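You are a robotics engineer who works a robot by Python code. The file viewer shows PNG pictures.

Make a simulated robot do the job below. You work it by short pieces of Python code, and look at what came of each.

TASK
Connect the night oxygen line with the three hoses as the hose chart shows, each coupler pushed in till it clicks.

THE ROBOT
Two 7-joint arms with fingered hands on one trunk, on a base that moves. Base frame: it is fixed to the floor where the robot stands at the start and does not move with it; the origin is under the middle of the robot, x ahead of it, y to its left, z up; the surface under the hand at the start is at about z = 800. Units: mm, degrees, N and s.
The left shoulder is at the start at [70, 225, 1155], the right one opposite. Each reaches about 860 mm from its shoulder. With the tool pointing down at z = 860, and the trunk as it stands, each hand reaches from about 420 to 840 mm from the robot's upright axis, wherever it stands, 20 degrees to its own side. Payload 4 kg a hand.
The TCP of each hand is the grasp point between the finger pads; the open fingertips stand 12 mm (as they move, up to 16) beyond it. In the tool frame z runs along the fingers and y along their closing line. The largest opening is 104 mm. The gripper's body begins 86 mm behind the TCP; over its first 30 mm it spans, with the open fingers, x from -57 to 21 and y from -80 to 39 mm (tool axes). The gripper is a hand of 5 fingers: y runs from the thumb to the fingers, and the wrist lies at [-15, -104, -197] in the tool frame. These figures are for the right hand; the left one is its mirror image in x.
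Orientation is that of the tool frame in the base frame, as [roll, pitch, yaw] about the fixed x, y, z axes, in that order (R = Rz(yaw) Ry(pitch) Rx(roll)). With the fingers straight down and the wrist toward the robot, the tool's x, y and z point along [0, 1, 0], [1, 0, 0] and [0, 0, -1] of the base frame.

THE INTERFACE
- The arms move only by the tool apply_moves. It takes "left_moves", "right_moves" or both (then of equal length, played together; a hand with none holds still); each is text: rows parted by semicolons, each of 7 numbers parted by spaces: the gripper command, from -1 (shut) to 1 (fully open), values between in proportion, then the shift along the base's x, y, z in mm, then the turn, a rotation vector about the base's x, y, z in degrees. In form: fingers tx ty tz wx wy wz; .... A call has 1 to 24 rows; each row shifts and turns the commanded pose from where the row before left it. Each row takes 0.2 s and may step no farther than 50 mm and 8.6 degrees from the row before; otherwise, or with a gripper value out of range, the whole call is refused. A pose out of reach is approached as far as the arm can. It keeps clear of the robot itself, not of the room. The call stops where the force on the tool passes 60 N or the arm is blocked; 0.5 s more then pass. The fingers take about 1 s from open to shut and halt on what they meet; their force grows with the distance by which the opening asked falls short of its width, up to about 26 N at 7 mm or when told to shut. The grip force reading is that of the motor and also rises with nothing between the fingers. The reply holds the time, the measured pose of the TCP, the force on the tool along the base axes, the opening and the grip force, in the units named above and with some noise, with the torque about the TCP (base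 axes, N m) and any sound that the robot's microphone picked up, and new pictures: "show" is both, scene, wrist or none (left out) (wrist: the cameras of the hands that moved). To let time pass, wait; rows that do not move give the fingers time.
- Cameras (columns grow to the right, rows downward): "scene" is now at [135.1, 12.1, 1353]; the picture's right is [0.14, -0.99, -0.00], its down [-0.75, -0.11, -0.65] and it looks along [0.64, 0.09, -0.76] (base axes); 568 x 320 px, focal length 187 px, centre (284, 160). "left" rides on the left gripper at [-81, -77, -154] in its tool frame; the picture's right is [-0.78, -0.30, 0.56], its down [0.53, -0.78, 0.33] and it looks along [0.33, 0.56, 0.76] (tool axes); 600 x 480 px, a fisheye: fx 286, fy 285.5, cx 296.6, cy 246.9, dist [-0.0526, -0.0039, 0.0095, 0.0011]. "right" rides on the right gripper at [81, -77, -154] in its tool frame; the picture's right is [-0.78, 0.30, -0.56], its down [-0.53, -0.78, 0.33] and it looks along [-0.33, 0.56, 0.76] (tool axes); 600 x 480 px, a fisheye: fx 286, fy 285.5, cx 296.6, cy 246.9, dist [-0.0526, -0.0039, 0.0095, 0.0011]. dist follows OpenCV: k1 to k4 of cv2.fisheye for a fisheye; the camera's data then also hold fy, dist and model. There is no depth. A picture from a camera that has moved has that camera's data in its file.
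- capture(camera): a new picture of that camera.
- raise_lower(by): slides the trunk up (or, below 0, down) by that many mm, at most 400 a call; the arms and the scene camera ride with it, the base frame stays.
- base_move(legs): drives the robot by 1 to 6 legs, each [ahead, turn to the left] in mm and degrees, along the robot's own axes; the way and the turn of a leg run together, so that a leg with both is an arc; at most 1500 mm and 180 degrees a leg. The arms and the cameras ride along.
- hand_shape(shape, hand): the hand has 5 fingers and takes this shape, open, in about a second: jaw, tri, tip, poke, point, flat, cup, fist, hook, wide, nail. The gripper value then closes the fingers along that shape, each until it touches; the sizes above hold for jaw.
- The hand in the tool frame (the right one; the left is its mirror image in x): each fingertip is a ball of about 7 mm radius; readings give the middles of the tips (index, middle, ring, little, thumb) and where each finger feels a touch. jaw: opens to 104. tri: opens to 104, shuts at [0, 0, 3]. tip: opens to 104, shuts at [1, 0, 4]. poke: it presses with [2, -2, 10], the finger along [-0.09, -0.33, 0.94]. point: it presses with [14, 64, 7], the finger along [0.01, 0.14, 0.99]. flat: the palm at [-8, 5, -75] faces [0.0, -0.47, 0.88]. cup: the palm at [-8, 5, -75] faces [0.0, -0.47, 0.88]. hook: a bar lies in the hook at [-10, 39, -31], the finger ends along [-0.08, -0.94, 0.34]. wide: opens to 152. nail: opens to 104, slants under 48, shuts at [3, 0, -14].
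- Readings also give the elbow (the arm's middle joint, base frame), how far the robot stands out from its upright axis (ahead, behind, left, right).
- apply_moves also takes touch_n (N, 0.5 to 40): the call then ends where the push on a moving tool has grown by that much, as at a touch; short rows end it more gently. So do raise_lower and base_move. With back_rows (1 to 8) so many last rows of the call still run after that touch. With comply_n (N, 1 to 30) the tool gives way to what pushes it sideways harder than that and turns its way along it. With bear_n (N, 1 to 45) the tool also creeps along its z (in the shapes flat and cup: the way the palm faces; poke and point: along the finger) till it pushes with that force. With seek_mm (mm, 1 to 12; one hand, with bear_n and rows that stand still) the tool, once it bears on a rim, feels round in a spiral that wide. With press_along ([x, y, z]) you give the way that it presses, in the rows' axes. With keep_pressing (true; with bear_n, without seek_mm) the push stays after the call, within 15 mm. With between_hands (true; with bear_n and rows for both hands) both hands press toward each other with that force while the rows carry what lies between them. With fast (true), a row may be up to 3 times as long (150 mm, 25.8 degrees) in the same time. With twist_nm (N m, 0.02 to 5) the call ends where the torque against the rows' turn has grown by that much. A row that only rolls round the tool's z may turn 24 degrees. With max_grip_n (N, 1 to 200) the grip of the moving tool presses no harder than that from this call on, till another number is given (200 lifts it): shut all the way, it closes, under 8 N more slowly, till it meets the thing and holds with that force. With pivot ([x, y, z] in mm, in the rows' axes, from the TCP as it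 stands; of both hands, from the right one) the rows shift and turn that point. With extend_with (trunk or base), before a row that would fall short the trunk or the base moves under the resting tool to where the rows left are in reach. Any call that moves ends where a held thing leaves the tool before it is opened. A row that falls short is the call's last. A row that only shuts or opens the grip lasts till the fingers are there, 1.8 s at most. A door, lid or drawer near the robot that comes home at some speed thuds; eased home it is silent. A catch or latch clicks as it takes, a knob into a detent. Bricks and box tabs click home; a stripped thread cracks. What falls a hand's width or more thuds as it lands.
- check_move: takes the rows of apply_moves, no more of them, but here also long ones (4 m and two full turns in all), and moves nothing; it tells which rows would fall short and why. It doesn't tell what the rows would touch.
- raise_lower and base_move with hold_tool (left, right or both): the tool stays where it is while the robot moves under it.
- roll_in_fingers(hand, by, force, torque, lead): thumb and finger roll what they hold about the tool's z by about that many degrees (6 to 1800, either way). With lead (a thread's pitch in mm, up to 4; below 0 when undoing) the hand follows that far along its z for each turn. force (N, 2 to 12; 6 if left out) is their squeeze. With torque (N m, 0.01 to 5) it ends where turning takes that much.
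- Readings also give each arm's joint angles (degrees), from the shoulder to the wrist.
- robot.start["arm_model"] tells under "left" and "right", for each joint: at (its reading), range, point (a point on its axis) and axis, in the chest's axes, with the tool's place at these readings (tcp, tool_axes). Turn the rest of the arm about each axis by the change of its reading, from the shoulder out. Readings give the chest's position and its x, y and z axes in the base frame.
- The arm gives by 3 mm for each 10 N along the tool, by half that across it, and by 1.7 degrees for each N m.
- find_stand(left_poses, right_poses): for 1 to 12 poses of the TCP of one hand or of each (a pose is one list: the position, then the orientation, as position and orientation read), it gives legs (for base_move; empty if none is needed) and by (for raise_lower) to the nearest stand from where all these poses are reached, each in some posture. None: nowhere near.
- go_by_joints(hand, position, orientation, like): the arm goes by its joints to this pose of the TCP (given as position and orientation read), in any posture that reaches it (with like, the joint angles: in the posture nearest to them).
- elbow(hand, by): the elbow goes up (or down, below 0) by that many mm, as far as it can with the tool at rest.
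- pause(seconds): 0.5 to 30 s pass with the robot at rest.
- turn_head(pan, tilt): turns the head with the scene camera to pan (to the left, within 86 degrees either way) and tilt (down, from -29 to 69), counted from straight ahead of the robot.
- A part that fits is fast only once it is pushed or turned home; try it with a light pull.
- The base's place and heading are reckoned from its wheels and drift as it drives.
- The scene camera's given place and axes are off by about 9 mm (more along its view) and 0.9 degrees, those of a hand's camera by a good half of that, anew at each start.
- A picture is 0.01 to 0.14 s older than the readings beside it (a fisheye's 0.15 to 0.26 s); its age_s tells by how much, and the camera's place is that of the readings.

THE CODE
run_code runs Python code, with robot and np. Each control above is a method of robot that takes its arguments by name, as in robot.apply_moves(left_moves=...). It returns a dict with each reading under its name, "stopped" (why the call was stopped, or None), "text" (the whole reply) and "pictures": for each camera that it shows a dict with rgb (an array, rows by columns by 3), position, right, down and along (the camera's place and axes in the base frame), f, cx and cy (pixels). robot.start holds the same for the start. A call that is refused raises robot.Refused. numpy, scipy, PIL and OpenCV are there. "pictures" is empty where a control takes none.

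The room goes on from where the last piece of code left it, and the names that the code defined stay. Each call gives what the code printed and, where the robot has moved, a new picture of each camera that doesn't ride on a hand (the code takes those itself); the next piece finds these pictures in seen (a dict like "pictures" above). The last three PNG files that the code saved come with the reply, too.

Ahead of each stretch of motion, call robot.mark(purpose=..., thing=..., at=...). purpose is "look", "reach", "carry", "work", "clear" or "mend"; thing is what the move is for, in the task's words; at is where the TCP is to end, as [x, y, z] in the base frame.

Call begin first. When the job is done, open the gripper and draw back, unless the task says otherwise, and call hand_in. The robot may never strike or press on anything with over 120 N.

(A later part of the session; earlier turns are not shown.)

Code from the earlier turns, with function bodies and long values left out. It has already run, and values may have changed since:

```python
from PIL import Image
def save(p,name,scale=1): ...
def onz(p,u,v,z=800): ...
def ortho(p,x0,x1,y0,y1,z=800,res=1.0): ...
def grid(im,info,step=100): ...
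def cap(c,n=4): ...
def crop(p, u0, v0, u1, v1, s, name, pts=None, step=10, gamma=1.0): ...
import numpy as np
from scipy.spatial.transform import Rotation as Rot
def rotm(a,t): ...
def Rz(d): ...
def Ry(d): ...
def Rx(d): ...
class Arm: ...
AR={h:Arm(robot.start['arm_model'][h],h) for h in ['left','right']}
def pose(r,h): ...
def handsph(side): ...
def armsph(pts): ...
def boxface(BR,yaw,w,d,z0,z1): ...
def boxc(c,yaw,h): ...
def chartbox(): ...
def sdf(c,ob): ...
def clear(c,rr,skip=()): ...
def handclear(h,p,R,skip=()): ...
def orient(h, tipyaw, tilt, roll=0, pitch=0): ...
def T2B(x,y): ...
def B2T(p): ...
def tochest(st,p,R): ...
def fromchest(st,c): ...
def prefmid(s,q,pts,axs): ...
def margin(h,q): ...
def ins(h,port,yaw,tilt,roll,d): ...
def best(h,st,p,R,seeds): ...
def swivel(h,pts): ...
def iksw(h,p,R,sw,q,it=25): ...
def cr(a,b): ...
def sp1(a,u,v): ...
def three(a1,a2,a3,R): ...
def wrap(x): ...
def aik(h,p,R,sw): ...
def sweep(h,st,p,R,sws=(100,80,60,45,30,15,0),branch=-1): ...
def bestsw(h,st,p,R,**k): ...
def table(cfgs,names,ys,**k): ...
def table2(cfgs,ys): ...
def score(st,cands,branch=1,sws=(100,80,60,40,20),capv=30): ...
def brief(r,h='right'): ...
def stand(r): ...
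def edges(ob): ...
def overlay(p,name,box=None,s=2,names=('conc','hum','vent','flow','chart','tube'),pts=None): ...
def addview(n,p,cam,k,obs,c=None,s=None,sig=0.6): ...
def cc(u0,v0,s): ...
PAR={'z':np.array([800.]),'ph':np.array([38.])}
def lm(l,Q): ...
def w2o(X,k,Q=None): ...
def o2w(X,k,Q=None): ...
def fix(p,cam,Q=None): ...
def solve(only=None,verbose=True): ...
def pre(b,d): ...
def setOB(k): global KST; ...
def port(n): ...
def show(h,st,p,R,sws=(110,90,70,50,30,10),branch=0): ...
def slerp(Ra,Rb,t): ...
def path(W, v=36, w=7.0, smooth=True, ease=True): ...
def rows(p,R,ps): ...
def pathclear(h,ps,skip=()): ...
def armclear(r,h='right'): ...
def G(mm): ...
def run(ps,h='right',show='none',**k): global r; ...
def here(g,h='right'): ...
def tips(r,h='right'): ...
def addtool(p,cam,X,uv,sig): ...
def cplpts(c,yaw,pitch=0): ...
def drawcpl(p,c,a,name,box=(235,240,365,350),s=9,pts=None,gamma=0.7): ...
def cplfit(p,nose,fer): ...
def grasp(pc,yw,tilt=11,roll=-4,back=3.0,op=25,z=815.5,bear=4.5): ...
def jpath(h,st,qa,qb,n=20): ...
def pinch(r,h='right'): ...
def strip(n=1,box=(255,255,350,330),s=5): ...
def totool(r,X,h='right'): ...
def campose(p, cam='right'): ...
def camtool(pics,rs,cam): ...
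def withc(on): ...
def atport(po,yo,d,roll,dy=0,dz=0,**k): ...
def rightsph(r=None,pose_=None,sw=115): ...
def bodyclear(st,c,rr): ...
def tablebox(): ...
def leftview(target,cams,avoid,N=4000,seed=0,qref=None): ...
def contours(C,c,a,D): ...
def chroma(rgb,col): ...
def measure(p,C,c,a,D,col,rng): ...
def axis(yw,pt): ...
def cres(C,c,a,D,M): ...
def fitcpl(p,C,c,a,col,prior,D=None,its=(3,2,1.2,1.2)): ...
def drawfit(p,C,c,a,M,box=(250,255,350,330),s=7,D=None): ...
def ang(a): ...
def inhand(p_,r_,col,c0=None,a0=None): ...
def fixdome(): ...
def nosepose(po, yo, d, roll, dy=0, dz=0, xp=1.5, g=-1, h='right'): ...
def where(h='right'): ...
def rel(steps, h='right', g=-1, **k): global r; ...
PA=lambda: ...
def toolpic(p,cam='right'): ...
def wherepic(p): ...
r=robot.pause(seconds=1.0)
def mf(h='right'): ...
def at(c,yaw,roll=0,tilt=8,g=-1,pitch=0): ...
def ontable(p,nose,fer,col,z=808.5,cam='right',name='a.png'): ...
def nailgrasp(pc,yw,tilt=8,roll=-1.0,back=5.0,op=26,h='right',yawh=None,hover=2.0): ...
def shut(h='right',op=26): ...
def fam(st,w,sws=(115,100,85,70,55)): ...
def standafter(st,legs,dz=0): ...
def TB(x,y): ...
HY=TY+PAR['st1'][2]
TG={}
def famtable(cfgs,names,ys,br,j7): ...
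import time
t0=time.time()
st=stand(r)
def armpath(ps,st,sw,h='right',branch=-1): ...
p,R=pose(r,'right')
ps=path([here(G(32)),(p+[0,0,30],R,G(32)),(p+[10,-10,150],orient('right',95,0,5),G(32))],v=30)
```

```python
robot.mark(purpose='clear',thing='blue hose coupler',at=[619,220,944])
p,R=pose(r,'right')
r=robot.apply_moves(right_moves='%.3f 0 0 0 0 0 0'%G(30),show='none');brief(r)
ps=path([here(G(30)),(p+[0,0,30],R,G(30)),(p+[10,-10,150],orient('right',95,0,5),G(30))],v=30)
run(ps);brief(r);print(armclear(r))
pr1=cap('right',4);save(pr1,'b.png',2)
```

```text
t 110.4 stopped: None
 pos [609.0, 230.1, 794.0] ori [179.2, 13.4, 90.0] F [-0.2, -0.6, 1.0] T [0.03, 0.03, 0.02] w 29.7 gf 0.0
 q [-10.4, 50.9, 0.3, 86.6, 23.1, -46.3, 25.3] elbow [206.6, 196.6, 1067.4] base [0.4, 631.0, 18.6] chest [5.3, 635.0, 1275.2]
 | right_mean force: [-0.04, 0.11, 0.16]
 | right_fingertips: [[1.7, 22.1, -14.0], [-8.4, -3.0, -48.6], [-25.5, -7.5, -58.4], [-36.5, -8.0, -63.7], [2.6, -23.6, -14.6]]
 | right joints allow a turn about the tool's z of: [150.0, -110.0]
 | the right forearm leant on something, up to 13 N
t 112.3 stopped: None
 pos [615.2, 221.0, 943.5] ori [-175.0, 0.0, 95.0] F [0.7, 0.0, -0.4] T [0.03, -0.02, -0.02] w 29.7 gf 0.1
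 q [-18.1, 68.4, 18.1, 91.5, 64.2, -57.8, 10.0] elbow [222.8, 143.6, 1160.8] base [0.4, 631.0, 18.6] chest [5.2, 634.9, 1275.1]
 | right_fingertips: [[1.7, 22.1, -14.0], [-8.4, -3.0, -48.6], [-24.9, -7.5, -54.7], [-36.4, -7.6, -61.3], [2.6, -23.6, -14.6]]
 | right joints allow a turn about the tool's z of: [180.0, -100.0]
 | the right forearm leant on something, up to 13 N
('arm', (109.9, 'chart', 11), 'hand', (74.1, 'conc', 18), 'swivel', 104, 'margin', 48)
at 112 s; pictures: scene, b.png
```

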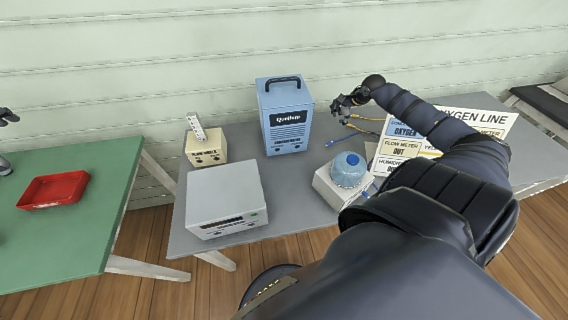

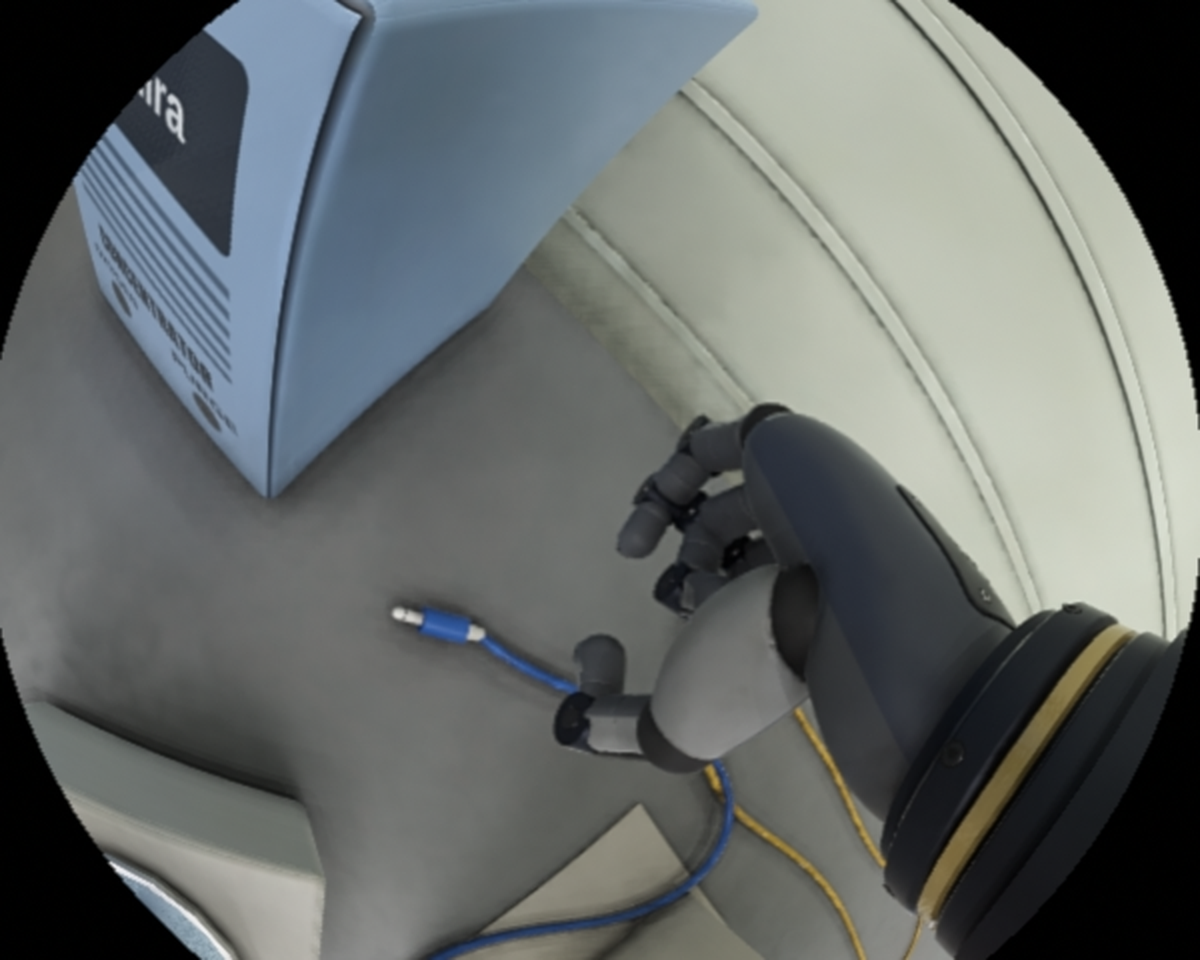

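```python
ps1=cap('scene',6)
overlay(fix(ps1,'scene'),'a.png',box=(170,60,470,250),s=4,pts=[w2o(PAR['pt_cap'],KST)])
cb2,yb2=ontable(pr1,(392/2,613/2),(480/2,633/2),'blue',name='c.png')
im,info=ortho(fix(pr1,'right'),350,850,-150,450,z=806,res=0.6);Image.fromarray(grid(im,info,50)).save('b.png')
```

```text
coupler [606.5 235.5 808.5] [109.4   0. ] 0.19 84 | by size [607.  235.  806.2] 0.15
at 112 s; pictures: a.png, c.png, b.png
```

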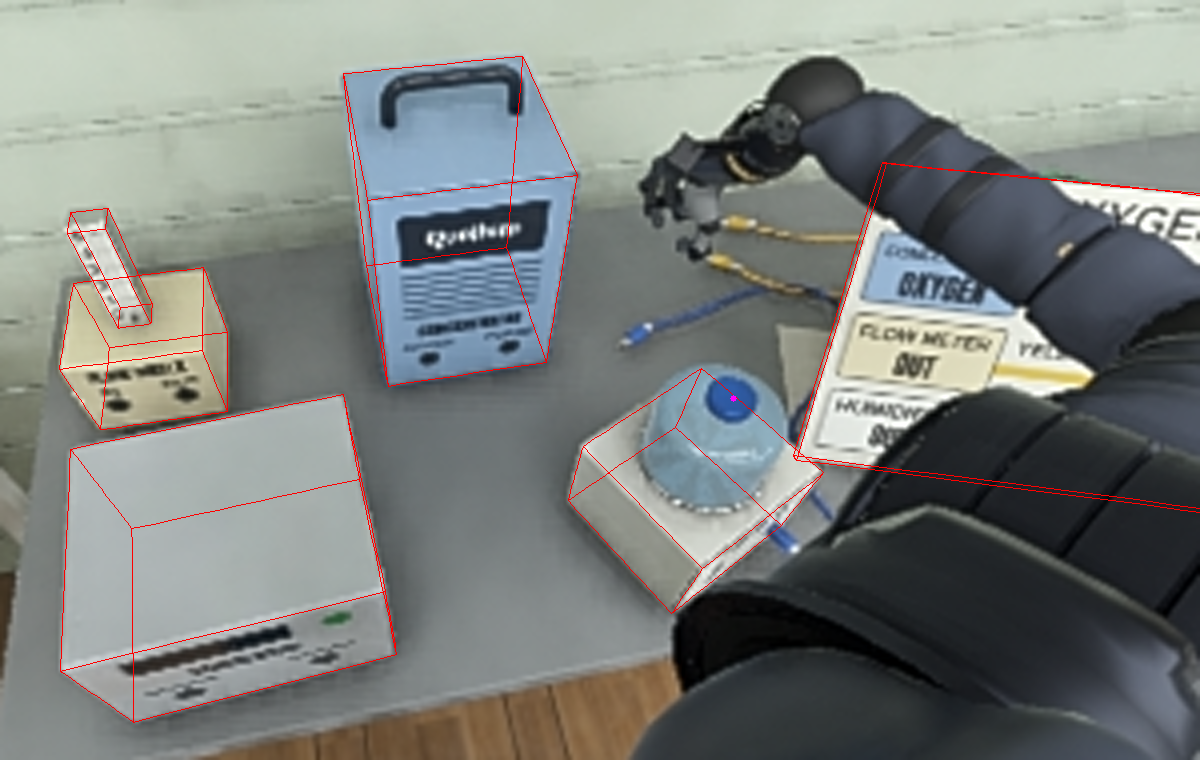

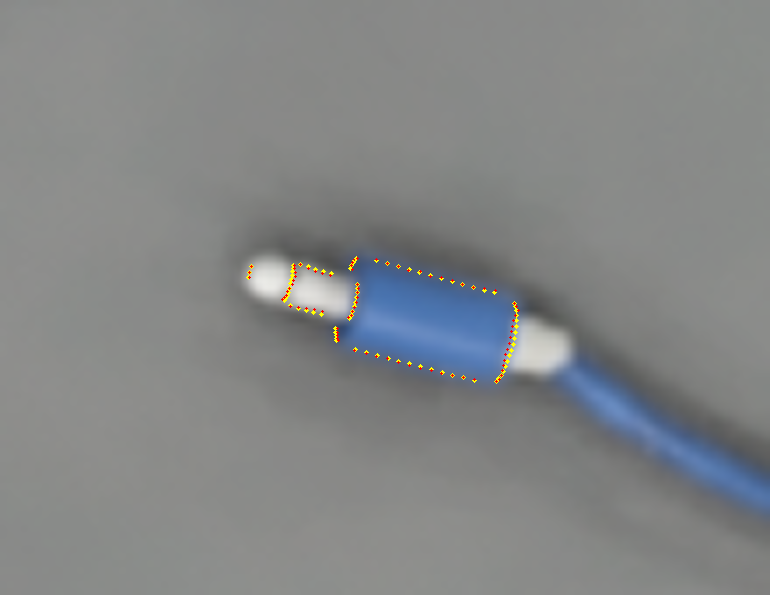

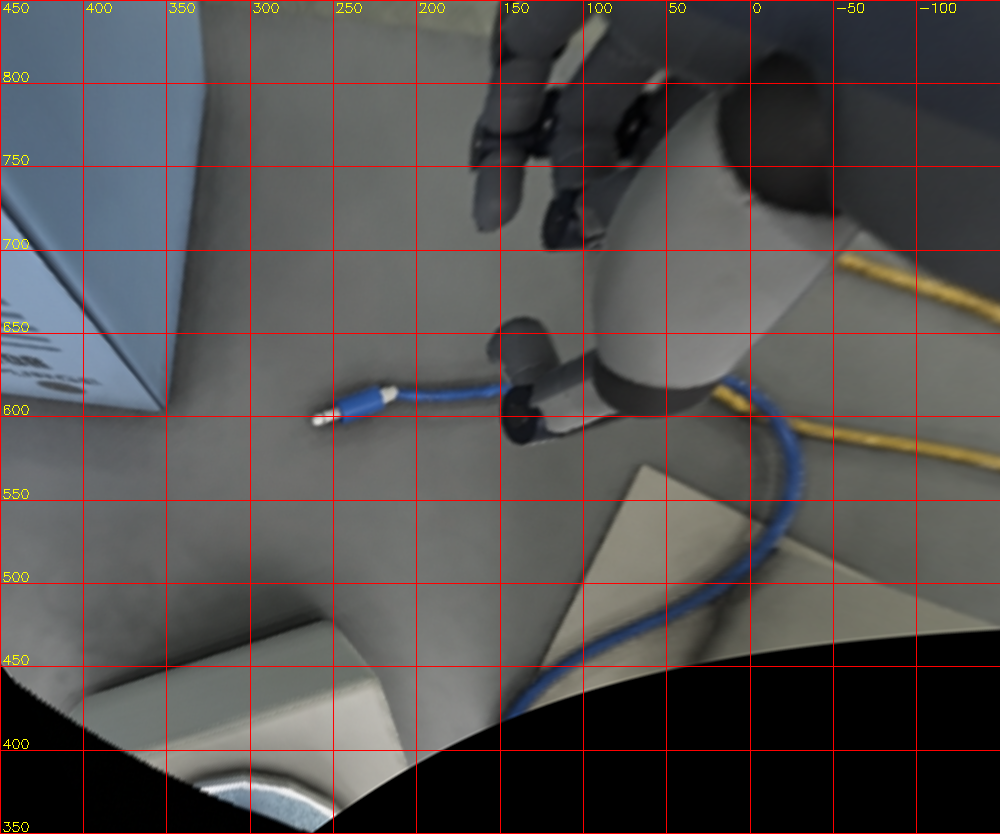

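```python
ps1=cap('scene',12)
c_=crop(ps1,320,100,392,156,14,'a.png',gamma=0.8)
c2_=crop(pr1,320,340,480,480,6,'b.png',gamma=0.7)
S=fix(ps1,'scene')
for nm,xy in dict(y1=(740/4+170-.5,222/4+60-.5),y2=(720/4+170-.5,262/4+60-.5),b=(640/4+170-.5,332/4+60-.5)).items(): print(nm,onz(S,*xy,809))
```

```text
y1 [745.8  11.3 809. ]
y2 [686.2  76.7 809. ]
b [610.6 229.2 809. ]
at 112 s; pictures: a.png, b.png
```

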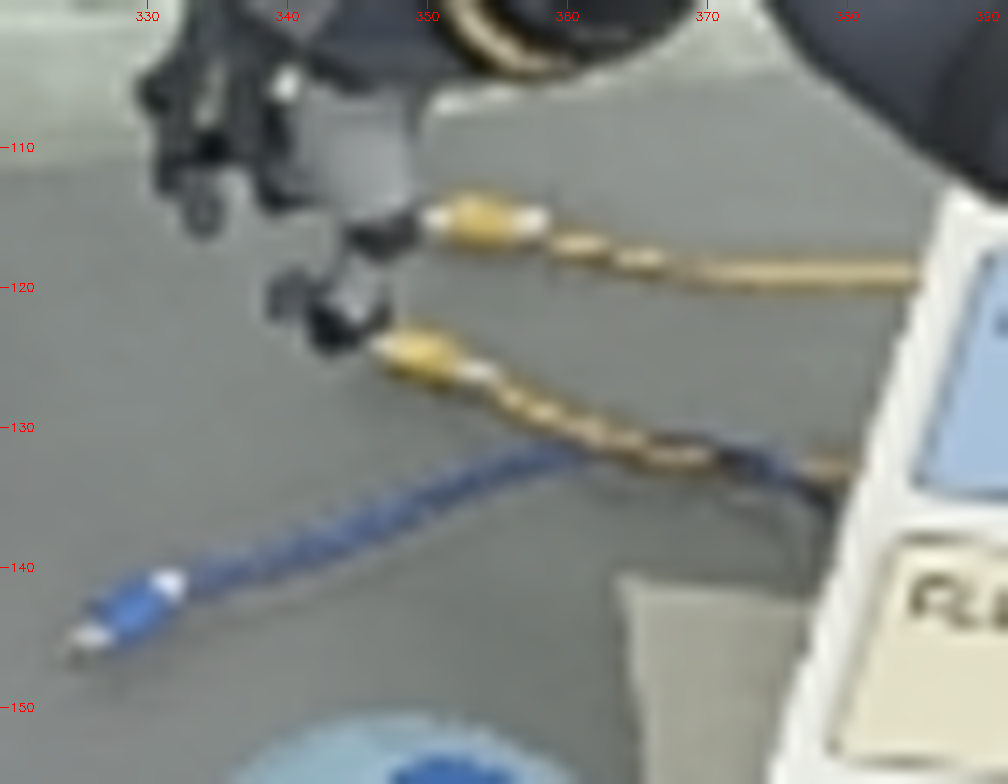

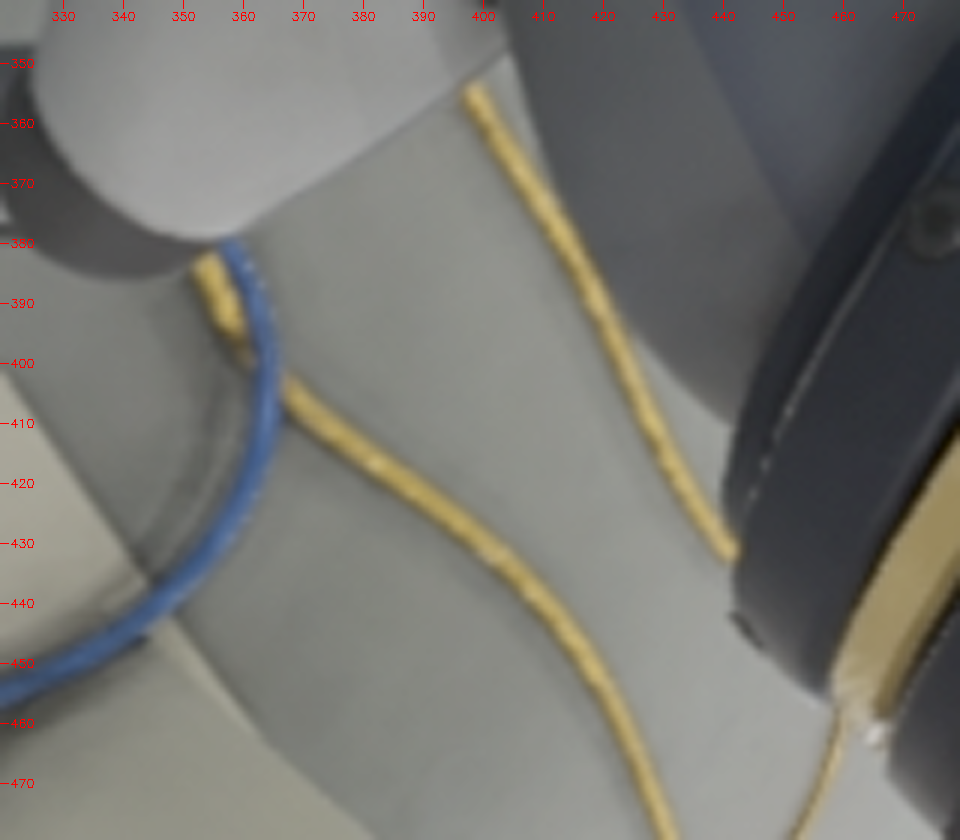

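```python
import itertools
WP=[((607,235,809),103,5),((620,230,860),95,5),((750,160,870),55,10),((700,170,1000),55,10),((480,180,1010),50,10),((300,170,980),35,10),((210,300,940),20,15),((210,450,920),10,20),((220,600,890),0,25),((300,670,845),-4,28),((305,779,845),-4,28)]
WW=[at(c,y,ro,8) for c,y,ro in WP]
for w,wp in zip(WW,WP): print(wp,handclear('right',*w[:2]))
def evalpath(s2,WW,sws=(120,105,90,75,60,45),h='right'):
    # best swivel per pose with J6>0; returns per pose (score,sw,q)
    out=[]
    for w in WW:
        b=(-99,0,None)
        for o in sweep(h,s2,*w[:2],sws=sws,branch=1):
            q=o[3];sc=min(o[1],o[2]*0.7,q[5]*1.2,abs(q[1]-90)*1.5+6)
            if q[6]>120: sc=-50
            if sc>b[0]: b=(sc,o[0],q)
        out.append(b)
    return out
res=[]
t0=time.time()
for hd,xx,yy,tz in itertools.product((35,50,65,80),(-20,-100,-180),(0,100,200,300,400,500),(120,200,280)):
    s2=(*TB(xx,yy),hd+HY,tz);e=evalpath(s2,WW[:7],sws=(110,90,70,50))
    res.append((min(a[0] for a in e),hd,xx,yy,tz,[(round(a[0]),a[1]) for a in e]))
res.sort(key=lambda a:-a[0])
for a in res[:25]: print(round(a[0]),a[1:])
print(time.time()-t0)
```

```text
((607, 235, 809), 103, 5) (48.2, 'chart', 0)
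((620, 230, 860), 95, 5) (59.3, 'chart', 0)
((750, 160, 870), 55, 10) (54.6, 'wall', 6)
((700, 170, 1000), 55, 10) (105.5, 'wall', 6)
((480, 180, 1010), 50, 10) (23.0, 'chart', 12)
((300, 170, 980), 35, 10) (80.3, 'dome2', 15)
((210, 300, 940), 20, 15) (91.9, 'hum', 9)
((210, 450, 920), 10, 20) (83.0, 'hum', 9)
((220, 600, 890), 0, 25) (105.9, 'vent', 18)
((300, 670, 845), -4, 28) (29.7, 'vent', 13)
((305, 779, 845), -4, 28) (32.1, 'vent', 13)
5 (50, -100, 100, 120, [(5, 50), (11, 70), (20, 50), (38, 90), (20, 70), (6, 70), (27, 70)])
5 (65, -100, 100, 200, [(10, 50), (21, 50), (24, 70), (33, 90), (22, 90), (5, 90), (20, 90)])
5 (35, -20, 200, 200, [(7, 50), (13, 70), (32, 70), (33, 90), (19, 70), (5, 90), (21, 90)])
4 (50, -20, 100, 200, [(4, 50), (13, 50), (36, 70), (33, 70), (22, 70), (11, 70), (21, 90)])
3 (80, -20, 0, 200, [(3, 50), (13, 50), (37, 70), (28, 90), (17, 50), (7, 90), (22, 90)])
3 (65, -100, 0, 120, [(3, 50), (12, 50), (14, 50), (37, 90), (17, 50), (12, 70), (29, 70)])
3 (65, -20, 0, 200, [(3, 50), (16, 50), (36, 70), (35, 70), (23, 70), (17, 70), (24, 70)])
2 (35, -20, 300, 280, [(10, 110), (5, 90), (30, 90), (34, 70), (13, 70), (2, 90), (16, 110)])
1 (35, -20, 400, 280, [(20, 90), (14, 110), (36, 70), (32, 70), (4, 70), (1, 110), (1, 110)])
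1 (80, -100, 0, 120, [(4, 50), (9, 70), (28, 50), (31, 50), (22, 70), (1, 90), (24, 70)])
1 (50, -100, 200, 200, [(13, 50), (20, 70), (22, 110), (38, 70), (21, 90), (1, 90), (18, 90)])
1 (80, -20, 0, 280, [(1, 70), (8, 50), (31, 70), (25, 90), (24, 70), (17, 90), (29, 90)])
0 (35, -20, 100, 120, [(0, 50), (10, 50), (20, 70), (34, 90), (28, 70), (13, 70), (14, 90)])
0 (50, -20, 200, 280, [(0, 110), (0, 90), (38, 70), (33, 70), (18, 70), (11, 90), (18, 90)])
-1 (65, -20, 100, 200, [(-1, 50), (8, 70), (37, 70), (28, 90), (11, 90), (2, 90), (23, 90)])
-2 (50, -20, 300, 280, [(8, 110), (3, 110), (36, 50), (23, 70), (4, 70), (-2, 70), (16, 110)])
-2 (80, -100, 100, 200, [(6, 70), (17, 70), (32, 50), (23, 90), (17, 70), (-2, 110), (15, 90)])
-2 (65, -20, 200, 280, [(0, 110), (-2, 110), (39, 50), (20, 90), (8, 70), (6, 90), (19, 110)])
-3 (50, -20, 0, 120, [(-3, 50), (11, 50), (22, 70), (33, 70), (26, 70), (21, 70), (15, 70)])
-3 (50, -20, 200, 200, [(-3, 70), (7, 70), (37, 70), (32, 70), (9, 90), (-3, 90), (20, 90)])
-3 (50, -20, 100, 120, [(-3, 50), (6, 50), (32, 70), (31, 90), (16, 70), (2, 90), (21, 70)])
-3 (80, -20, 100, 280, [(-3, 110), (-3, 90), (39, 50), (21, 90), (13, 70), (9, 90), (29, 90)])
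-3 (65, -20, 100, 280, [(-3, 90), (2, 50), (40, 50), (31, 70), (21, 70), (15, 90), (28, 90)])
-4 (80, -20, 0, 120, [(-4, 50), (3, 70), (23, 90), (36, 50), (11, 70), (-1, 90), (26, 70)])
-4 (80, -20, 200, 280, [(8, 110), (2, 110), (35, 50), (13, 50), (-4, 90), (4, 50), (19, 110)])
10.082144498825073
at 112 s; pictures: none, as the robot has not moved
```

```python
TG['pick']=[(ro,at((607,235,809),102,ro,8)) for ro in (-8,2,14)]
def famtable2(cfgs,names,ys,cond,sws=(130,115,100,85,70,55,40)):
    print('      ',''.join('%22d'%y for y in ys))
    for hd,xx,tz in cfgs:
        for n in names:
            row=''
            for yy in ys:
                s2=(*TB(xx,yy),hd+HY,tz);b=(-9,0,0,0,0,0)
                for ro,w in TG[n]:
                    for o in sweep('right',s2,*w[:2],sws=sws,branch=0):
                        q=o[3];sc=min(o[1],o[2],abs(q[5])*1.5)
                        if cond(q) and sc>b[0]: b=(sc,ro,o[0],*q[4:])
                row+='           .          ' if b[0]<4 else ' %2d/%2d@%-3d%4d%4d%4d'%b
            print('%3d %4d %3d %5s'%(hd,xx,tz,n),row)
famtable2([(hd,xx,tz) for hd in (30,55,80) for xx in (-30,-150) for tz in (120,260)],['pick'],[0,150,300,450,600],lambda q:q[4]+q[6]<-130)
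```

```text
0                   150                   300                   450                   600
 30  -30 120  pick   6/-8@55 -138  32 -68           .            7/14@55 -121  27-100 21/14@55 -114  21-125  5/ 2@40 -114  -3-136
 30  -30 260  pick            .           17/ 2@55 -143  17 -73 23/14@70 -120  21-122 21/ 2@85 -139  14-138 27/-8@40 -114 -22-144
 30 -150 120  pick            .           21/ 2@70 -102  25-132 23/ 2@55 -111  15-118 19/-8@85 -119  15-152 23/-8@40 -140 -17-105
 30 -150 260  pick            .                     .                     .                     .                     .          
 55  -30 120  pick            .                     .           11/ 2@130-152  54-153 11/14@40 -130  10-111           .          
 55  -30 260  pick  18/14@55  -83  23-124 19/14@55 -136  21 -82 20/14@70 -140  23-111 15/14@55 -105  10-153 23/-8@40 -140 -29-129
 55 -150 120  pick  15/ 2@55 -106  24-107 18/14@55  -90  26-129 28/14@55  -90  22-142  9/-8@70 -108   6-160  6/-8@40 -150 -25-104
 55 -150 260  pick            .           22/ 2@100-122  16-149 10/ 2@70 -105   7-151 31/-8@40 -117 -20-129           .          
 80  -30 120  pick            .           13/14@40 -150  24 -63 10/-8@100-149  27-147           .                     .          
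 80  -30 260  pick  25/14@40 -130  17 -68 12/14@130-151  45-151 19/14@85 -126  26-152 10/-8@55 -146 -17-135           .          
 80 -150 120  pick  18/14@40  -74  21-128 22/14@40  -86  14-129  9/-8@100-126  24-162           .                     .          
 80 -150 260  pick            .           21/ 2@100-130  18-150 18/-8@55 -105 -12-151           .                     .
at 112 s; pictures: none, as the robot has not moved
```

```python
famtable2([(hd,xx,tz) for hd in (-20,10,40,80) for xx in (-50,-200) for tz in (120,)],['ventL','ventR'],[900,1050,1200,1350],lambda q:q[4]+q[6]>0 and q[6]>0,sws=(145,130,115,100,85,70,55,40,20))
famtable2([(hd,xx,tz) for hd in (10,40,80) for xx in (-50,-200) for tz in (120,)],['pick'],[150,300,450,600,750],lambda q:q[4]+q[6]>-100)
```

```text
900                  1050                  1200                  1350
-20  -50 120 ventL  16/40@145  22 -98 148 17/40@145  25 -97 114 28/40@115  47 -82 104 50/40@85   73 -60  87
-20  -50 120 ventR  18/40@130  31 -90 136 25/40@115  44 -81 113 44/40@85   69 -60  96 57/25@85   63 -57  82
-20 -200 120 ventL  25/40@130  38 -89 143 34/40@115  49 -80 131 53/40@85   71 -59 116 54/40@85   83 -60  85
-20 -200 120 ventR  34/40@115  48 -80 136 48/40@85   69 -60 123 54/40@85   80 -60  93 57/10@85   49 -57  98
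 10  -50 120 ventL   6/40@145  12 -94 162  4/40@145  19 -90  95 18/40@130  39 -92  74 29/25@130  33 -85  59
 10  -50 120 ventR   4/40@145  15 -89 115 14/40@145  29 -98  70 26/25@130  30 -86  65 38/10@145  18 -76  43
 10 -200 120 ventL  19/40@130  31 -92 152 23/40@130  35 -90 121 35/40@55   70 -37 128 46/25@40   70 -30 121
 10 -200 120 ventR  23/40@130  34 -90 130 32/40@115  48 -81 109 39/40@40  106 -27  91 48/10@40   57 -33 123
 40  -50 120 ventL            .                     .            8/40@115  52 -85  57 22/40@130  50 -92  36
 40  -50 120 ventR            .            5/40@115  48 -85  62 21/40@130  49 -93  41 29/10@145  27 -70  25
 40 -200 120 ventL   9/25@130  15-103 154 16/40@145  28 -97  84 25/25@130  28 -88  76 30/10@145  14 -78  52
 40 -200 120 ventR  14/40@145  26 -96  95 22/40@130  43 -92  78 27/10@145  11 -81  57 34/10@145  20 -70  42
 80  -50 120 ventL            .                     .                     .           10/25@130  49 -72  17
 80  -50 120 ventR            .                     .           11/40@130  53 -84  17           .          
 80 -200 120 ventL   7/10@115   0 -96 128  5/40@145  36-101  56 17/40@145  38 -96  40 17/10@130  33 -61  41
 80 -200 120 ventR            .           15/40@145  38 -98  46 18/10@145  22 -69  38           .          
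                          150                   300                   450                   600                   750
 10  -50 120  pick  15/ 2@70   68 -27  61 17/14@55   95 -26  42 27/14@70   85 -31  27 49/14@115  65 -55  -7 42/-8@55    0  28  93
 10 -200 120  pick            .                     .                     .                     .                     .          
 40  -50 120  pick            .            9/14@55   55 -26  78 28/14@55   68 -20  47 41/14@115  65 -59 -12 34/14@100  92 -56 -43
 40 -200 120  pick  26/ 2@55  106 -20  29 34/14@130  51 -53   4 36/14@130  57 -56 -12 34/-8@70  -23  27 111           .          
 80  -50 120  pick  24/14@40   35 -21 110 27/ 2@130  41 -54   3 19/-8@115  76 -40 -32 13/14@115  77 -64 -42           .          
 80 -200 120  pick  32/14@55  105 -26  24 40/14@130  53 -60  -6 27/14@130  64 -60 -32           .                     .
at 112 s; pictures: none, as the robot has not moved
```

```python
def sc1(s2,w,sw,h='right',smax=-60):
    o=sweep(h,s2,*w[:2],sws=(sw,),branch=1)
    if not o: return -99,None
    o=o[0];q=o[3]
    if q[6]>120: return -50,q
    return min(o[1],o[2]*0.7,q[5]*1.2),q
SETS={'pick':[((607,235,809),y,ro,8) for y in (100,) for ro in (0,12)],
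 'sweep':[((750,165,870),y,ro,ti) for y in (55,) for ro in (0,20) for ti in (8,-10)],
 'gap':[((470,180,z),y,ro,ti) for z in (990,) for y in (40,70) for ro in (0,25) for ti in (8,-15)],
 'fr1':[((280,170,z),y,ro,ti) for z in (920,) for y in (20,60) for ro in (0,25) for ti in (8,-15)],
 'fr2':[((205,300,z),y,ro,ti) for z in (890,) for y in (0,40) for ro in (0,25) for ti in (8,-15)],
 'fr3':[((215,470,z),y,ro,ti) for z in (870,) for y in (0,30) for ro in (10,35) for ti in (8,)],
 'vR':[((300,670,845),-4,ro,8) for ro in (25,40)],'vL':[((305,779,845),-4,ro,8) for ro in (25,40)]}
SW={k:[(a,at(a[0],a[1],a[2],a[3])) for a in v] for k,v in SETS.items()}
SW={k:[x for x in v if handclear('right',*x[1][:2])[0]>20] for k,v in SW.items()};print({k:len(v) for k,v in SW.items()})
def standscore(s2,sw,names):
    out=[]
    for n in names:
        b=max(((*sc1(s2,w,sw),a) for a,w in SW[n]),key=lambda x:x[0]);out.append(b)
        if b[0]<3: break
    return out
t0=time.time();res=[]
for hd,xx,yy,tz,sw in itertools.product((30,45,60,75,90),(-20,-80,-140,-200),(0,75,150,225,300,375,450),(120,190,260),(55,70,85,100)):
    s2=(*TB(xx,yy),hd+HY,tz);e=standscore(s2,sw,['pick','sweep','gap','fr1','fr2'])
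    res.append((min(a[0] for a in e),hd,xx,yy,tz,sw,[round(a[0]) for a in e]))
res.sort(key=lambda a:-a[0])
for a in res[:30]: print(round(a[0]),a[1:])
print(time.time()-t0)
```

```text
{'pick': 2, 'sweep': 3, 'gap': 4, 'fr1': 7, 'fr2': 8, 'fr3': 4, 'vR': 2, 'vL': 2}
19 (45, -80, 300, 260, 85, [19, 20, 29, 20, 26])
17 (60, -80, 225, 260, 70, [17, 23, 34, 18, 17])
16 (90, -80, 75, 260, 55, [20, 33, 21, 19, 16])
16 (45, -80, 375, 260, 70, [21, 27, 35, 16, 20])
16 (90, -80, 150, 260, 55, [17, 30, 16, 18, 23])
15 (75, -80, 150, 260, 70, [15, 23, 20, 21, 25])
15 (45, -80, 375, 260, 85, [21, 19, 30, 15, 25])
15 (30, -80, 300, 190, 70, [15, 27, 27, 15, 15])
14 (60, -80, 150, 260, 70, [14, 25, 40, 23, 20])
14 (60, -80, 225, 260, 85, [14, 15, 29, 18, 32])
14 (60, -140, 225, 190, 70, [17, 30, 36, 14, 22])
14 (60, -140, 225, 190, 85, [14, 28, 24, 14, 26])
14 (75, -80, 75, 260, 70, [14, 25, 40, 24, 27])
13 (90, -80, 75, 260, 70, [16, 27, 13, 22, 37])
13 (60, -140, 225, 190, 100, [15, 17, 13, 14, 18])
13 (30, -20, 375, 260, 100, [17, 17, 19, 13, 25])
13 (75, -80, 150, 260, 85, [13, 14, 17, 19, 37])
13 (75, -140, 150, 190, 100, [13, 16, 13, 14, 19])
13 (30, -80, 450, 190, 85, [20, 28, 26, 13, 18])
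13 (90, -20, 0, 260, 55, [13, 34, 35, 22, 14])
12 (90, -140, 75, 190, 55, [20, 21, 35, 12, 13])
12 (90, -140, 75, 190, 70, [16, 21, 32, 12, 37])
12 (30, -20, 375, 260, 85, [17, 17, 29, 17, 12])
12 (30, -20, 300, 260, 85, [12, 16, 29, 20, 17])
12 (30, -80, 300, 190, 100, [12, 17, 13, 15, 22])
12 (30, -140, 450, 120, 70, [20, 16, 21, 13, 12])
12 (30, -80, 300, 190, 85, [12, 27, 24, 15, 26])
12 (75, -200, 225, 120, 70, [19, 17, 32, 12, 18])
12 (30, -20, 450, 260, 85, [24, 17, 30, 12, 18])
12 (30, -80, 375, 190, 85, [17, 26, 25, 12, 24])
14.67732048034668
at 112 s; pictures: none, as the robot has not moved
```

```python
res=[]
for hd,xx,yy,tz,sw in itertools.product((40,47,55,62),(-50,-80,-110),(300,340,380,420),(230,260,285),(70,80,90)):
    s2=(*TB(xx,yy),hd+HY,tz);e=standscore(s2,sw,['pick','sweep','gap','fr1','fr2','fr3'])
    v=[[round(a[0]) for a in standscore((*s2[:3],t2),sw,['vR','vL'])] for t2 in (100,180)]
    res.append((min(a[0] for a in e),hd,xx,yy,tz,sw,[round(a[0]) for a in e],v))
res.sort(key=lambda a:-a[0])
for a in res[:30]: print(round(a[0]),a[1:])
for n in ('ventL','ventR'): print(n,port(n))
```

```text
20 (40, -80, 340, 260, 90, [22, 20, 26, 20, 28, 24], [[24, 3], [20, -6]])
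19 (47, -80, 300, 260, 80, [19, 21, 33, 19, 23, 19], [[25, 4], [21, -99]])
18 (55, -80, 300, 285, 80, [24, 18, 35, 18, 27, 19], [[35, 18], [31, 11]])
18 (55, -110, 300, 260, 90, [21, 21, 27, 18, 29, 31], [[41, 21], [37, 14]])
18 (55, -110, 300, 260, 80, [25, 22, 34, 18, 29, 23], [[36, 20], [33, 13]])
17 (47, -110, 300, 230, 80, [20, 25, 31, 17, 25, 23], [[28, 6], [24, -99]])
17 (47, -110, 300, 230, 90, [19, 23, 24, 17, 25, 28], [[30, 7], [26, -99]])
17 (40, -80, 380, 260, 90, [17, 19, 27, 17, 29, 21], [[29, 12], [26, 7]])
17 (47, -80, 340, 260, 80, [22, 20, 33, 19, 22, 17], [[30, 13], [27, 7]])
17 (47, -110, 340, 230, 80, [23, 29, 32, 17, 25, 21], [[33, 15], [30, 9]])
17 (47, -110, 340, 230, 90, [21, 22, 24, 17, 25, 28], [[36, 17], [32, 10]])
17 (55, -80, 300, 260, 80, [20, 17, 29, 17, 23, 20], [[35, 18], [31, 11]])
16 (40, -80, 340, 260, 80, [23, 23, 33, 20, 23, 16], [[22, 2], [18, -7]])
16 (40, -110, 380, 230, 80, [17, 16, 32, 19, 24, 18], [[30, 13], [27, 7]])
16 (40, -110, 380, 230, 90, [21, 16, 25, 19, 23, 26], [[32, 14], [29, 9]])
16 (47, -80, 340, 285, 80, [23, 22, 35, 18, 27, 16], [[30, 13], [27, 7]])
16 (40, -80, 300, 230, 80, [16, 25, 31, 16, 21, 17], [[16, -99], [12, -99]])
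15 (47, -80, 300, 285, 80, [24, 15, 35, 23, 24, 18], [[25, 4], [21, -99]])
15 (47, -80, 300, 285, 90, [23, 15, 28, 20, 31, 25], [[27, 5], [23, -99]])
15 (40, -80, 340, 230, 80, [18, 23, 31, 15, 19, 18], [[22, 2], [18, -7]])
15 (40, -80, 340, 230, 90, [18, 17, 24, 15, 27, 25], [[24, 3], [20, -6]])
15 (47, -110, 300, 230, 70, [21, 25, 39, 17, 17, 15], [[25, 5], [21, -99]])
15 (40, -80, 300, 260, 80, [20, 15, 33, 22, 21, 16], [[16, -99], [12, -99]])
15 (40, -80, 300, 260, 90, [20, 15, 26, 22, 29, 24], [[18, -99], [13, -99]])
15 (40, -80, 380, 230, 80, [21, 23, 32, 15, 18, 16], [[27, 10], [24, 5]])
15 (40, -80, 380, 230, 90, [21, 17, 24, 15, 27, 23], [[29, 12], [26, 7]])
15 (47, -80, 300, 260, 90, [19, 15, 26, 19, 31, 26], [[27, 5], [23, -99]])
15 (47, -80, 340, 285, 90, [20, 17, 29, 15, 31, 24], [[32, 14], [29, 8]])
15 (55, -50, 300, 260, 80, [15, 35, 25, 15, 18, 18], [[32, 15], [28, 8]])
15 (47, -50, 300, 260, 80, [15, 25, 31, 16, 17, 17], [[22, 1], [18, -99]])
ventL (array([348.2, 777. , 844.6]), np.float64(-3.896590140370082))
ventR (array([340.8, 668.2, 844.6]), np.float64(-3.896590140370082))
at 112 s; pictures: none, as the robot has not moved
```

```python
st=stand(r);print(st)
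tgt=(*TB(-100,320),55+HY,260);print(tgt)
d=np.array(tgt[:2])-st[:2];hd=np.degrees(np.arctan2(-d[1],-d[0]));legs=[[0,hd-st[2]],[-np.linalg.norm(d),0],[0,tgt[2]-hd]];print(legs,standafter(st,legs,140))
s1=(*st[:3],260)
qa=np.array(r['right_joint angles'])
for c,yw,ro,ti in [((590,215,1170),85,10,0),((590,215,1200),85,0,0),((560,200,1180),75,10,0),((600,200,1160),70,10,-10),((600,225,1160),95,10,8)]:
    w=at(c,yw,ro,ti)
    for o in sweep('right',tgt,*w[:2],sws=(95,80,65),branch=1):
        jp=jpath('right',s1,qa,o[3],24)
        print(c,yw,ro,ti,o[0],round(o[1]),o[3].round(),'minclear',min(a[1] for a in jp),min(a[2] for a in jp),'zmin',min(a[0][2] for a in jp))
```

```text
(5.2, 634.9, np.float64(18.614320281696322), 120.09999999999991)
(np.float64(-75.14596371580625), np.float64(333.51179343610164), np.float64(46.55171787295054), 260)
[[0, np.float64(56.45856214926404)], [np.float64(-311.9139704168839), 0], [0, np.float64(-28.521164558009822)]] (np.float64(-75.14596371580629), np.float64(333.51179343610204), np.float64(46.5517178729505), 260.0999999999999)
(590, 215, 1170) 85 10 0 95 26 [ 119.  107. -121.  113. -122.   77. -118.] minclear (87.7, 'wall') (218.2, 'chart') zmin 1083.0
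(590, 215, 1170) 85 10 0 80 31 [  74.  104.  -86.  113. -117.   66. -111.] minclear (94.0, 'wall') (218.2, 'chart') zmin 1083.0
(590, 215, 1170) 85 10 0 65 31 [  32.  108.  -54.  113. -112.   54. -105.] minclear (99.4, 'handle') (218.2, 'chart') zmin 1083.0
(590, 215, 1200) 85 0 0 95 23 [ 112.  109. -112.  121. -131.   76. -112.] minclear (92.4, 'wall') (218.2, 'chart') zmin 1083.0
(590, 215, 1200) 85 0 0 80 23 [  71.  108.  -82.  121. -127.   66. -104.] minclear (97.3, 'wall') (218.2, 'chart') zmin 1083.0
(590, 215, 1200) 85 0 0 65 23 [  36.  112.  -57.  121. -124.   55.  -95.] minclear (102.0, 'wall') (218.2, 'chart') zmin 1083.0
(560, 200, 1180) 75 10 0 95 24 [ 112.  110. -113.  120. -123.   84. -106.] minclear (92.4, 'wall') (218.2, 'chart') zmin 1083.0
(560, 200, 1180) 75 10 0 80 24 [  73.  108.  -85.  120. -118.   72.  -99.] minclear (97.8, 'wall') (218.2, 'chart') zmin 1083.0
(560, 200, 1180) 75 10 0 65 24 [  38.  112.  -59.  120. -114.   60.  -93.] minclear (102.7, 'wall') (218.2, 'chart') zmin 1083.0
(600, 200, 1160) 70 10 -10 95 23 [ -41.   78.   39.  108. -128.   92. -107.] minclear (91.3, 'conc') (218.2, 'chart') zmin 1083.0
(600, 200, 1160) 70 10 -10 80 34 [  66.   97.  -78.  108. -120.   81. -100.] minclear (86.1, 'handle') (218.2, 'chart') zmin 1083.0
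(600, 200, 1160) 70 10 -10 65 36 [  11.  104.  -33.  108. -113.   70.  -95.] minclear (78.9, 'handle') (218.2, 'chart') zmin 1083.0
(600, 225, 1160) 95 10 8 95 25 [ 119.  109. -122.  109. -115.   65. -130.] minclear (84.1, 'wall') (218.2, 'chart') zmin 1083.0
(600, 225, 1160) 95 10 8 80 35 [  81.  105.  -94.  109. -109.   54. -124.] minclear (91.3, 'wall') (218.2, 'chart') zmin 1083.0
(600, 225, 1160) 95 10 8 65 35 [  39.  108.  -63.  109. -104.   42. -119.] minclear (93.4, 'handle') (218.2, 'chart') zmin 1083.0
at 112 s; pictures: none, as the robot has not moved
```

```python
WP=[((600,225,1160),95,10,8),((600,228,1000),98,10,8),((607,235,880),100,8,8),((607,235,809),100,6,8),((620,230,850),95,8,8),((750,165,870),55,10,8),((690,175,980),55,10,0),((470,180,990),45,15,0),((280,170,920),30,15,0),((205,300,890),15,20,0),((215,470,870),5,25,8),((230,600,865),0,28,8)]
for c,yw,ro,ti in WP:
    w=at(c,yw,ro,ti);print(c,yw,ro,ti,handclear('right',*w[:2])[:2])
    print('      ',' | '.join('%d m%d c%d %s'%(o[0],o[1],o[2],o[3].round().astype(int).tolist()) for o in sweep('right',tgt,*w[:2],sws=(100,85,70),branch=1)))
```

```text
(600, 225, 1160) 95 10 8 (149.7, 'conc')
       100 m19 c254 [129, 111, -127, 109, -117, 69, -132] | 85 m35 c268 [95, 106, -105, 109, -111, 58, -126] | 70 m35 c275 [52, 106, -72, 109, -106, 46, -121]
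(600, 228, 1000) 98 10 8 (90.2, 'chart')
       100 m33 c121 [-30, 59, 18, 95, -130, 53, -137] | 85 m29 c125 [-36, 70, 14, 95, -127, 44, -128] | 70 m20 c131 [-45, 80, 12, 95, -125, 35, -117]
(607, 235, 880) 100 8 8 (63.3, 'chart')
       100 m28 c50 [-14, 52, -3, 75, -135, 36, -144] | 85 m30 c51 [-11, 61, -18, 75, -133, 30, -132] | 70 m28 c52 [-1, 68, -39, 75, -135, 23, -117]
(607, 235, 809) 100 6 8 (52.4, 'chart')
       100 m22 c34 [-5, 46, -13, 59, -134, 24, -150] | 85 m29 c34 [-1, 53, -29, 59, -135, 19, -135] | 70 m23 c34 [7, 58, -49, 59, -141, 14, -115]
(620, 230, 850) 95 8 8 (61.3, 'conc')
       100 m27 c43 [-7, 50, -9, 66, -137, 33, -140] | 85 m28 c42 [-3, 58, -25, 66, -135, 27, -128] | 70 m27 c44 [6, 64, -46, 66, -136, 21, -113]
(750, 165, 870) 55 10 8 (55.4, 'wall')
       100 m12 c77 [35, 46, -39, 14, -124, 34, -126] | 85 m12 c78 [37, 48, -56, 14, -110, 32, -124] | 70 m12 c80 [40, 48, -72, 14, -96, 30, -123]
(690, 175, 980) 55 10 0 (78.2, 'conc')
       100 m22 c119 [3, 63, -11, 72, -141, 68, -102] | 85 m31 c130 [10, 71, -30, 72, -132, 61, -94] | 70 m40 c141 [34, 77, -65, 72, -124, 54, -88]
(470, 180, 990) 45 15 0 (21.9, 'chart')
       100 m14 c177 [-43, 51, 21, 119, -149, 85, -75] | 85 m14 c178 [-52, 63, 20, 119, -144, 78, -64] | 70 m1 c180 [-64, 75, 24, 119, -140, 70, -53]
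(280, 170, 920) 30 15 0 (68.6, 'hum')
       100 m-14 c181 [-56, 27, 5, 129, -178, 85, -56] | 85 m-10 c180 [-56, 40, -2, 129, -174, 84, -42] | 70 m-6 c178 [-54, 54, -10, 129, -170, 82, -28]
(205, 300, 890) 15 20 0 (68.8, 'dome')
       100 m13 c145 [30, 52, -104, 124, -151, 84, 32] | 85 m17 c142 [48, 46, -126, 124, -146, 77, 43] | 70 m5 c144 [60, 37, -142, 124, -144, 69, 55]
(215, 470, 870) 5 25 8 (86.0, 'hum')
       100 m28 c132 [48, 27, -111, 104, -135, 81, 50] | 85 m22 c160 [59, 21, -125, 104, -129, 72, 58] | 70 m9 c184 [69, 14, -137, 104, -123, 62, 66]
(230, 600, 865) 0 28 8 (79.8, 'vent')
       100 m35 c156 [52, 12, -104, 81, -126, 77, 43] | 85 m29 c159 [61, 9, -118, 81, -116, 68, 48] | 70 m16 c162 [69, 3, -130, 81, -107, 59, 52]
at 112 s; pictures: none, as the robot has not moved
```

```python
tgt=(*TB(-90,310),55+HY,250);print(tgt)
d=np.array(tgt[:2])-st[:2];hd=np.degrees(np.arctan2(-d[1],-d[0]));legs=[[0,hd-st[2]],[-np.linalg.norm(d),0],[0,tgt[2]-hd]];print(legs)
s1=(*st[:3],250)
def ridecheck(s0,legs,qs,n=8):
    out=[];s=s0
    for d,t in legs:
        for k in range(1,n+1):
            s2=standafter(s,[[d*k/n,t*k/n]]);row=[]
            for h,q in qs.items():
                p,R,pts,_=AR[h].fk(q);c,rr=armsph(pts)
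                row.append(min(handclear(h,fromchest(s2,p),Rz(s2[2])@R)[:2],clear(fromchest(s2,c),rr)[:2]))
            out.append(min(row))
        s=standafter(s,[[d,t]])
    return min(out)
for c,yw,ro,ti in [((640,225,1170),90,-15,0),((660,225,1180),85,-20,0),((650,215,1175),80,-15,0),((620,215,1175),80,-10,0)]:
    w=at(c,yw,ro,ti)
    for o in sweep('right',tgt,*w[:2],sws=(110,100,90),branch=1):
        jp=jpath('right',s1,qa,o[3],24)
        print(c,yw,ro,ti,o[0],round(o[1]),o[3].round(),'minclear',min(a[1] for a in jp),min(a[2] for a in jp),'ride',ridecheck(s1,legs,{'right':o[3],'left':np.array(r['left_joint angles'])}))
```

```text
(np.float64(-66.72364110072077), np.float64(322.1511384476152), np.float64(46.55171787295054), 250)
[[0, np.float64(58.434411069061795)], [np.float64(-320.9125434623864), 0], [0, np.float64(-30.497013477807577)]]
(640, 225, 1170) 90 -15 0 110 9 [ -34.   60.   37.  119. -155.   71. -121.] minclear (90.5, 'conc') (209.4, 'chart') ride (50.8, 'handle')
(640, 225, 1170) 90 -15 0 100 10 [ -46.   67.   42.  119. -154.   68. -112.] minclear (85.5, 'conc') (209.4, 'chart') ride (50.8, 'handle')
(640, 225, 1170) 90 -15 0 90 11 [ 116.  107. -126.  119. -153.   64. -103.] minclear (91.4, 'wall') (209.4, 'chart') ride (50.9, 'handle')
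(660, 225, 1180) 85 -20 0 110 1 [ -30.   62.   32.  118. -163.   73. -114.] minclear (79.7, 'handle') (209.4, 'chart') ride (48.0, 'handle')
(660, 225, 1180) 85 -20 0 100 3 [ -41.   69.   36.  118. -161.   71. -106.] minclear (80.5, 'conc') (209.4, 'chart') ride (48.0, 'handle')
(660, 225, 1180) 85 -20 0 90 5 [ 121.  105. -132.  118. -159.   68.  -97.] minclear (90.2, 'wall') (209.4, 'chart') ride (48.0, 'handle')
(650, 215, 1175) 80 -15 0 110 5 [ -29.   63.   32.  117. -159.   80. -112.] minclear (80.2, 'conc') (209.4, 'chart') ride (49.4, 'handle')
(650, 215, 1175) 80 -15 0 100 8 [ -41.   70.   37.  117. -156.   77. -104.] minclear (77.2, 'conc') (209.4, 'chart') ride (49.4, 'handle')
(650, 215, 1175) 80 -15 0 90 11 [ 120.  104. -129.  117. -153.   73.  -96.] minclear (90.9, 'wall') (209.4, 'chart') ride (49.5, 'handle')
(620, 215, 1175) 80 -10 0 110 11 [ -33.   63.   37.  122. -153.   84. -113.] minclear (83.0, 'conc') (209.4, 'chart') ride (69.7, 'handle')
(620, 215, 1175) 80 -10 0 100 14 [ -46.   69.   44.  122. -150.   80. -105.] minclear (82.4, 'conc') (209.4, 'chart') ride (69.7, 'handle')
(620, 215, 1175) 80 -10 0 90 17 [ 113.  106. -121.  122. -147.   75.  -97.] minclear (94.1, 'wall') (209.4, 'chart') ride (69.8, 'handle')
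at 112 s; pictures: none, as the robot has not moved
```

```python
w=at((630,220,1165),85,-5,0);o=sweep('right',tgt,*w[:2],sws=(105,),branch=1)[0];qb=o[3];print(o)
jp=jpath('right',s1,qa,qb,24);print(min(a[1] for a in jp),min(a[2] for a in jp),ridecheck(s1,legs,{'right':qb,'left':np.array(r['left_joint angles'])}))
p,R,_,_=AR['right'].fk(qb);P_=fromchest(s1,p);R_=Rz(s1[2])@R
robot.mark(purpose='reach',thing='blue hose coupler',at=P_.tolist())
r=robot.raise_lower(by=130);brief(r)
r=robot.go_by_joints(hand='right',position=P_.tolist(),orientation=Rot.from_matrix(R_).as_euler('xyz',degrees=True).tolist(),like=qb.tolist());brief(r);print(armclear(r))
```

```text
(105, 20.186646785714288, 218.9, array([ -37. ,   67. ,   39.1,  116.3, -143.8,   78.1, -116.1]))
(88.1, 'conc') (209.4, 'chart') (57.2, 'handle')
t 114.5 stopped: None
 pos [616.3, 223.1, 1072.5] ori [-175.0, 0.0, 94.9] F [0.0, -0.2, 0.0] T [-0.02, 0.0, -0.02] w 29.7 gf 0.0
 q [-18.6, 68.9, 17.9, 91.6, 64.5, -57.1, 10.5] elbow [221.7, 144.4, 1290.8] base [0.4, 631.0, 18.6] chest [4.5, 634.5, 1405.0]
 | right_fingertips: [[1.7, 22.1, -14.0], [-8.4, -3.0, -48.6], [-24.9, -7.5, -54.7], [-36.4, -7.6, -61.3], [2.6, -23.6, -14.6]]
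t 119.6 stopped: None
 pos [575.1, 213.9, 1150.1] ori [175.2, 0.0, 56.9] F [0.1, 0.2, 0.3] T [-0.02, -0.01, -0.03] w 29.7 gf 0.0
 q [-37.9, 67.8, 39.3, 116.2, -143.4, 77.9, -115.2] elbow [188.8, 132.2, 1304.4] base [0.4, 631.0, 18.6] chest [4.3, 634.6, 1405.2]
 | right_fingertips: [[1.7, 22.1, -14.0], [-8.4, -3.0, -48.6], [-24.9, -7.5, -54.7], [-36.4, -7.6, -61.3], [2.6, -23.6, -14.6]]
('arm', (292.4, 'cap', 9), 'hand', (140.6, 'chart', 12), 'swivel', 104, 'margin', 21)
at 120 s; pictures: scene
```

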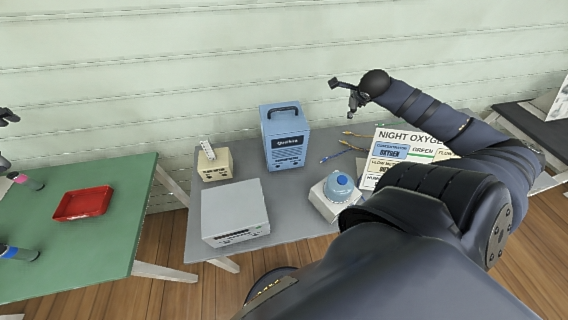

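```python
pr2=cap('right',6);save(pr2,'b.png',2)
im,info=ortho(fix(pr2,'right'),250,900,-400,500,z=806,res=0.8);Image.fromarray(grid(im,info,100)).save('c.png')
ps2=cap('scene',8)
```

```text
at 120 s; pictures: b.png, c.png
```

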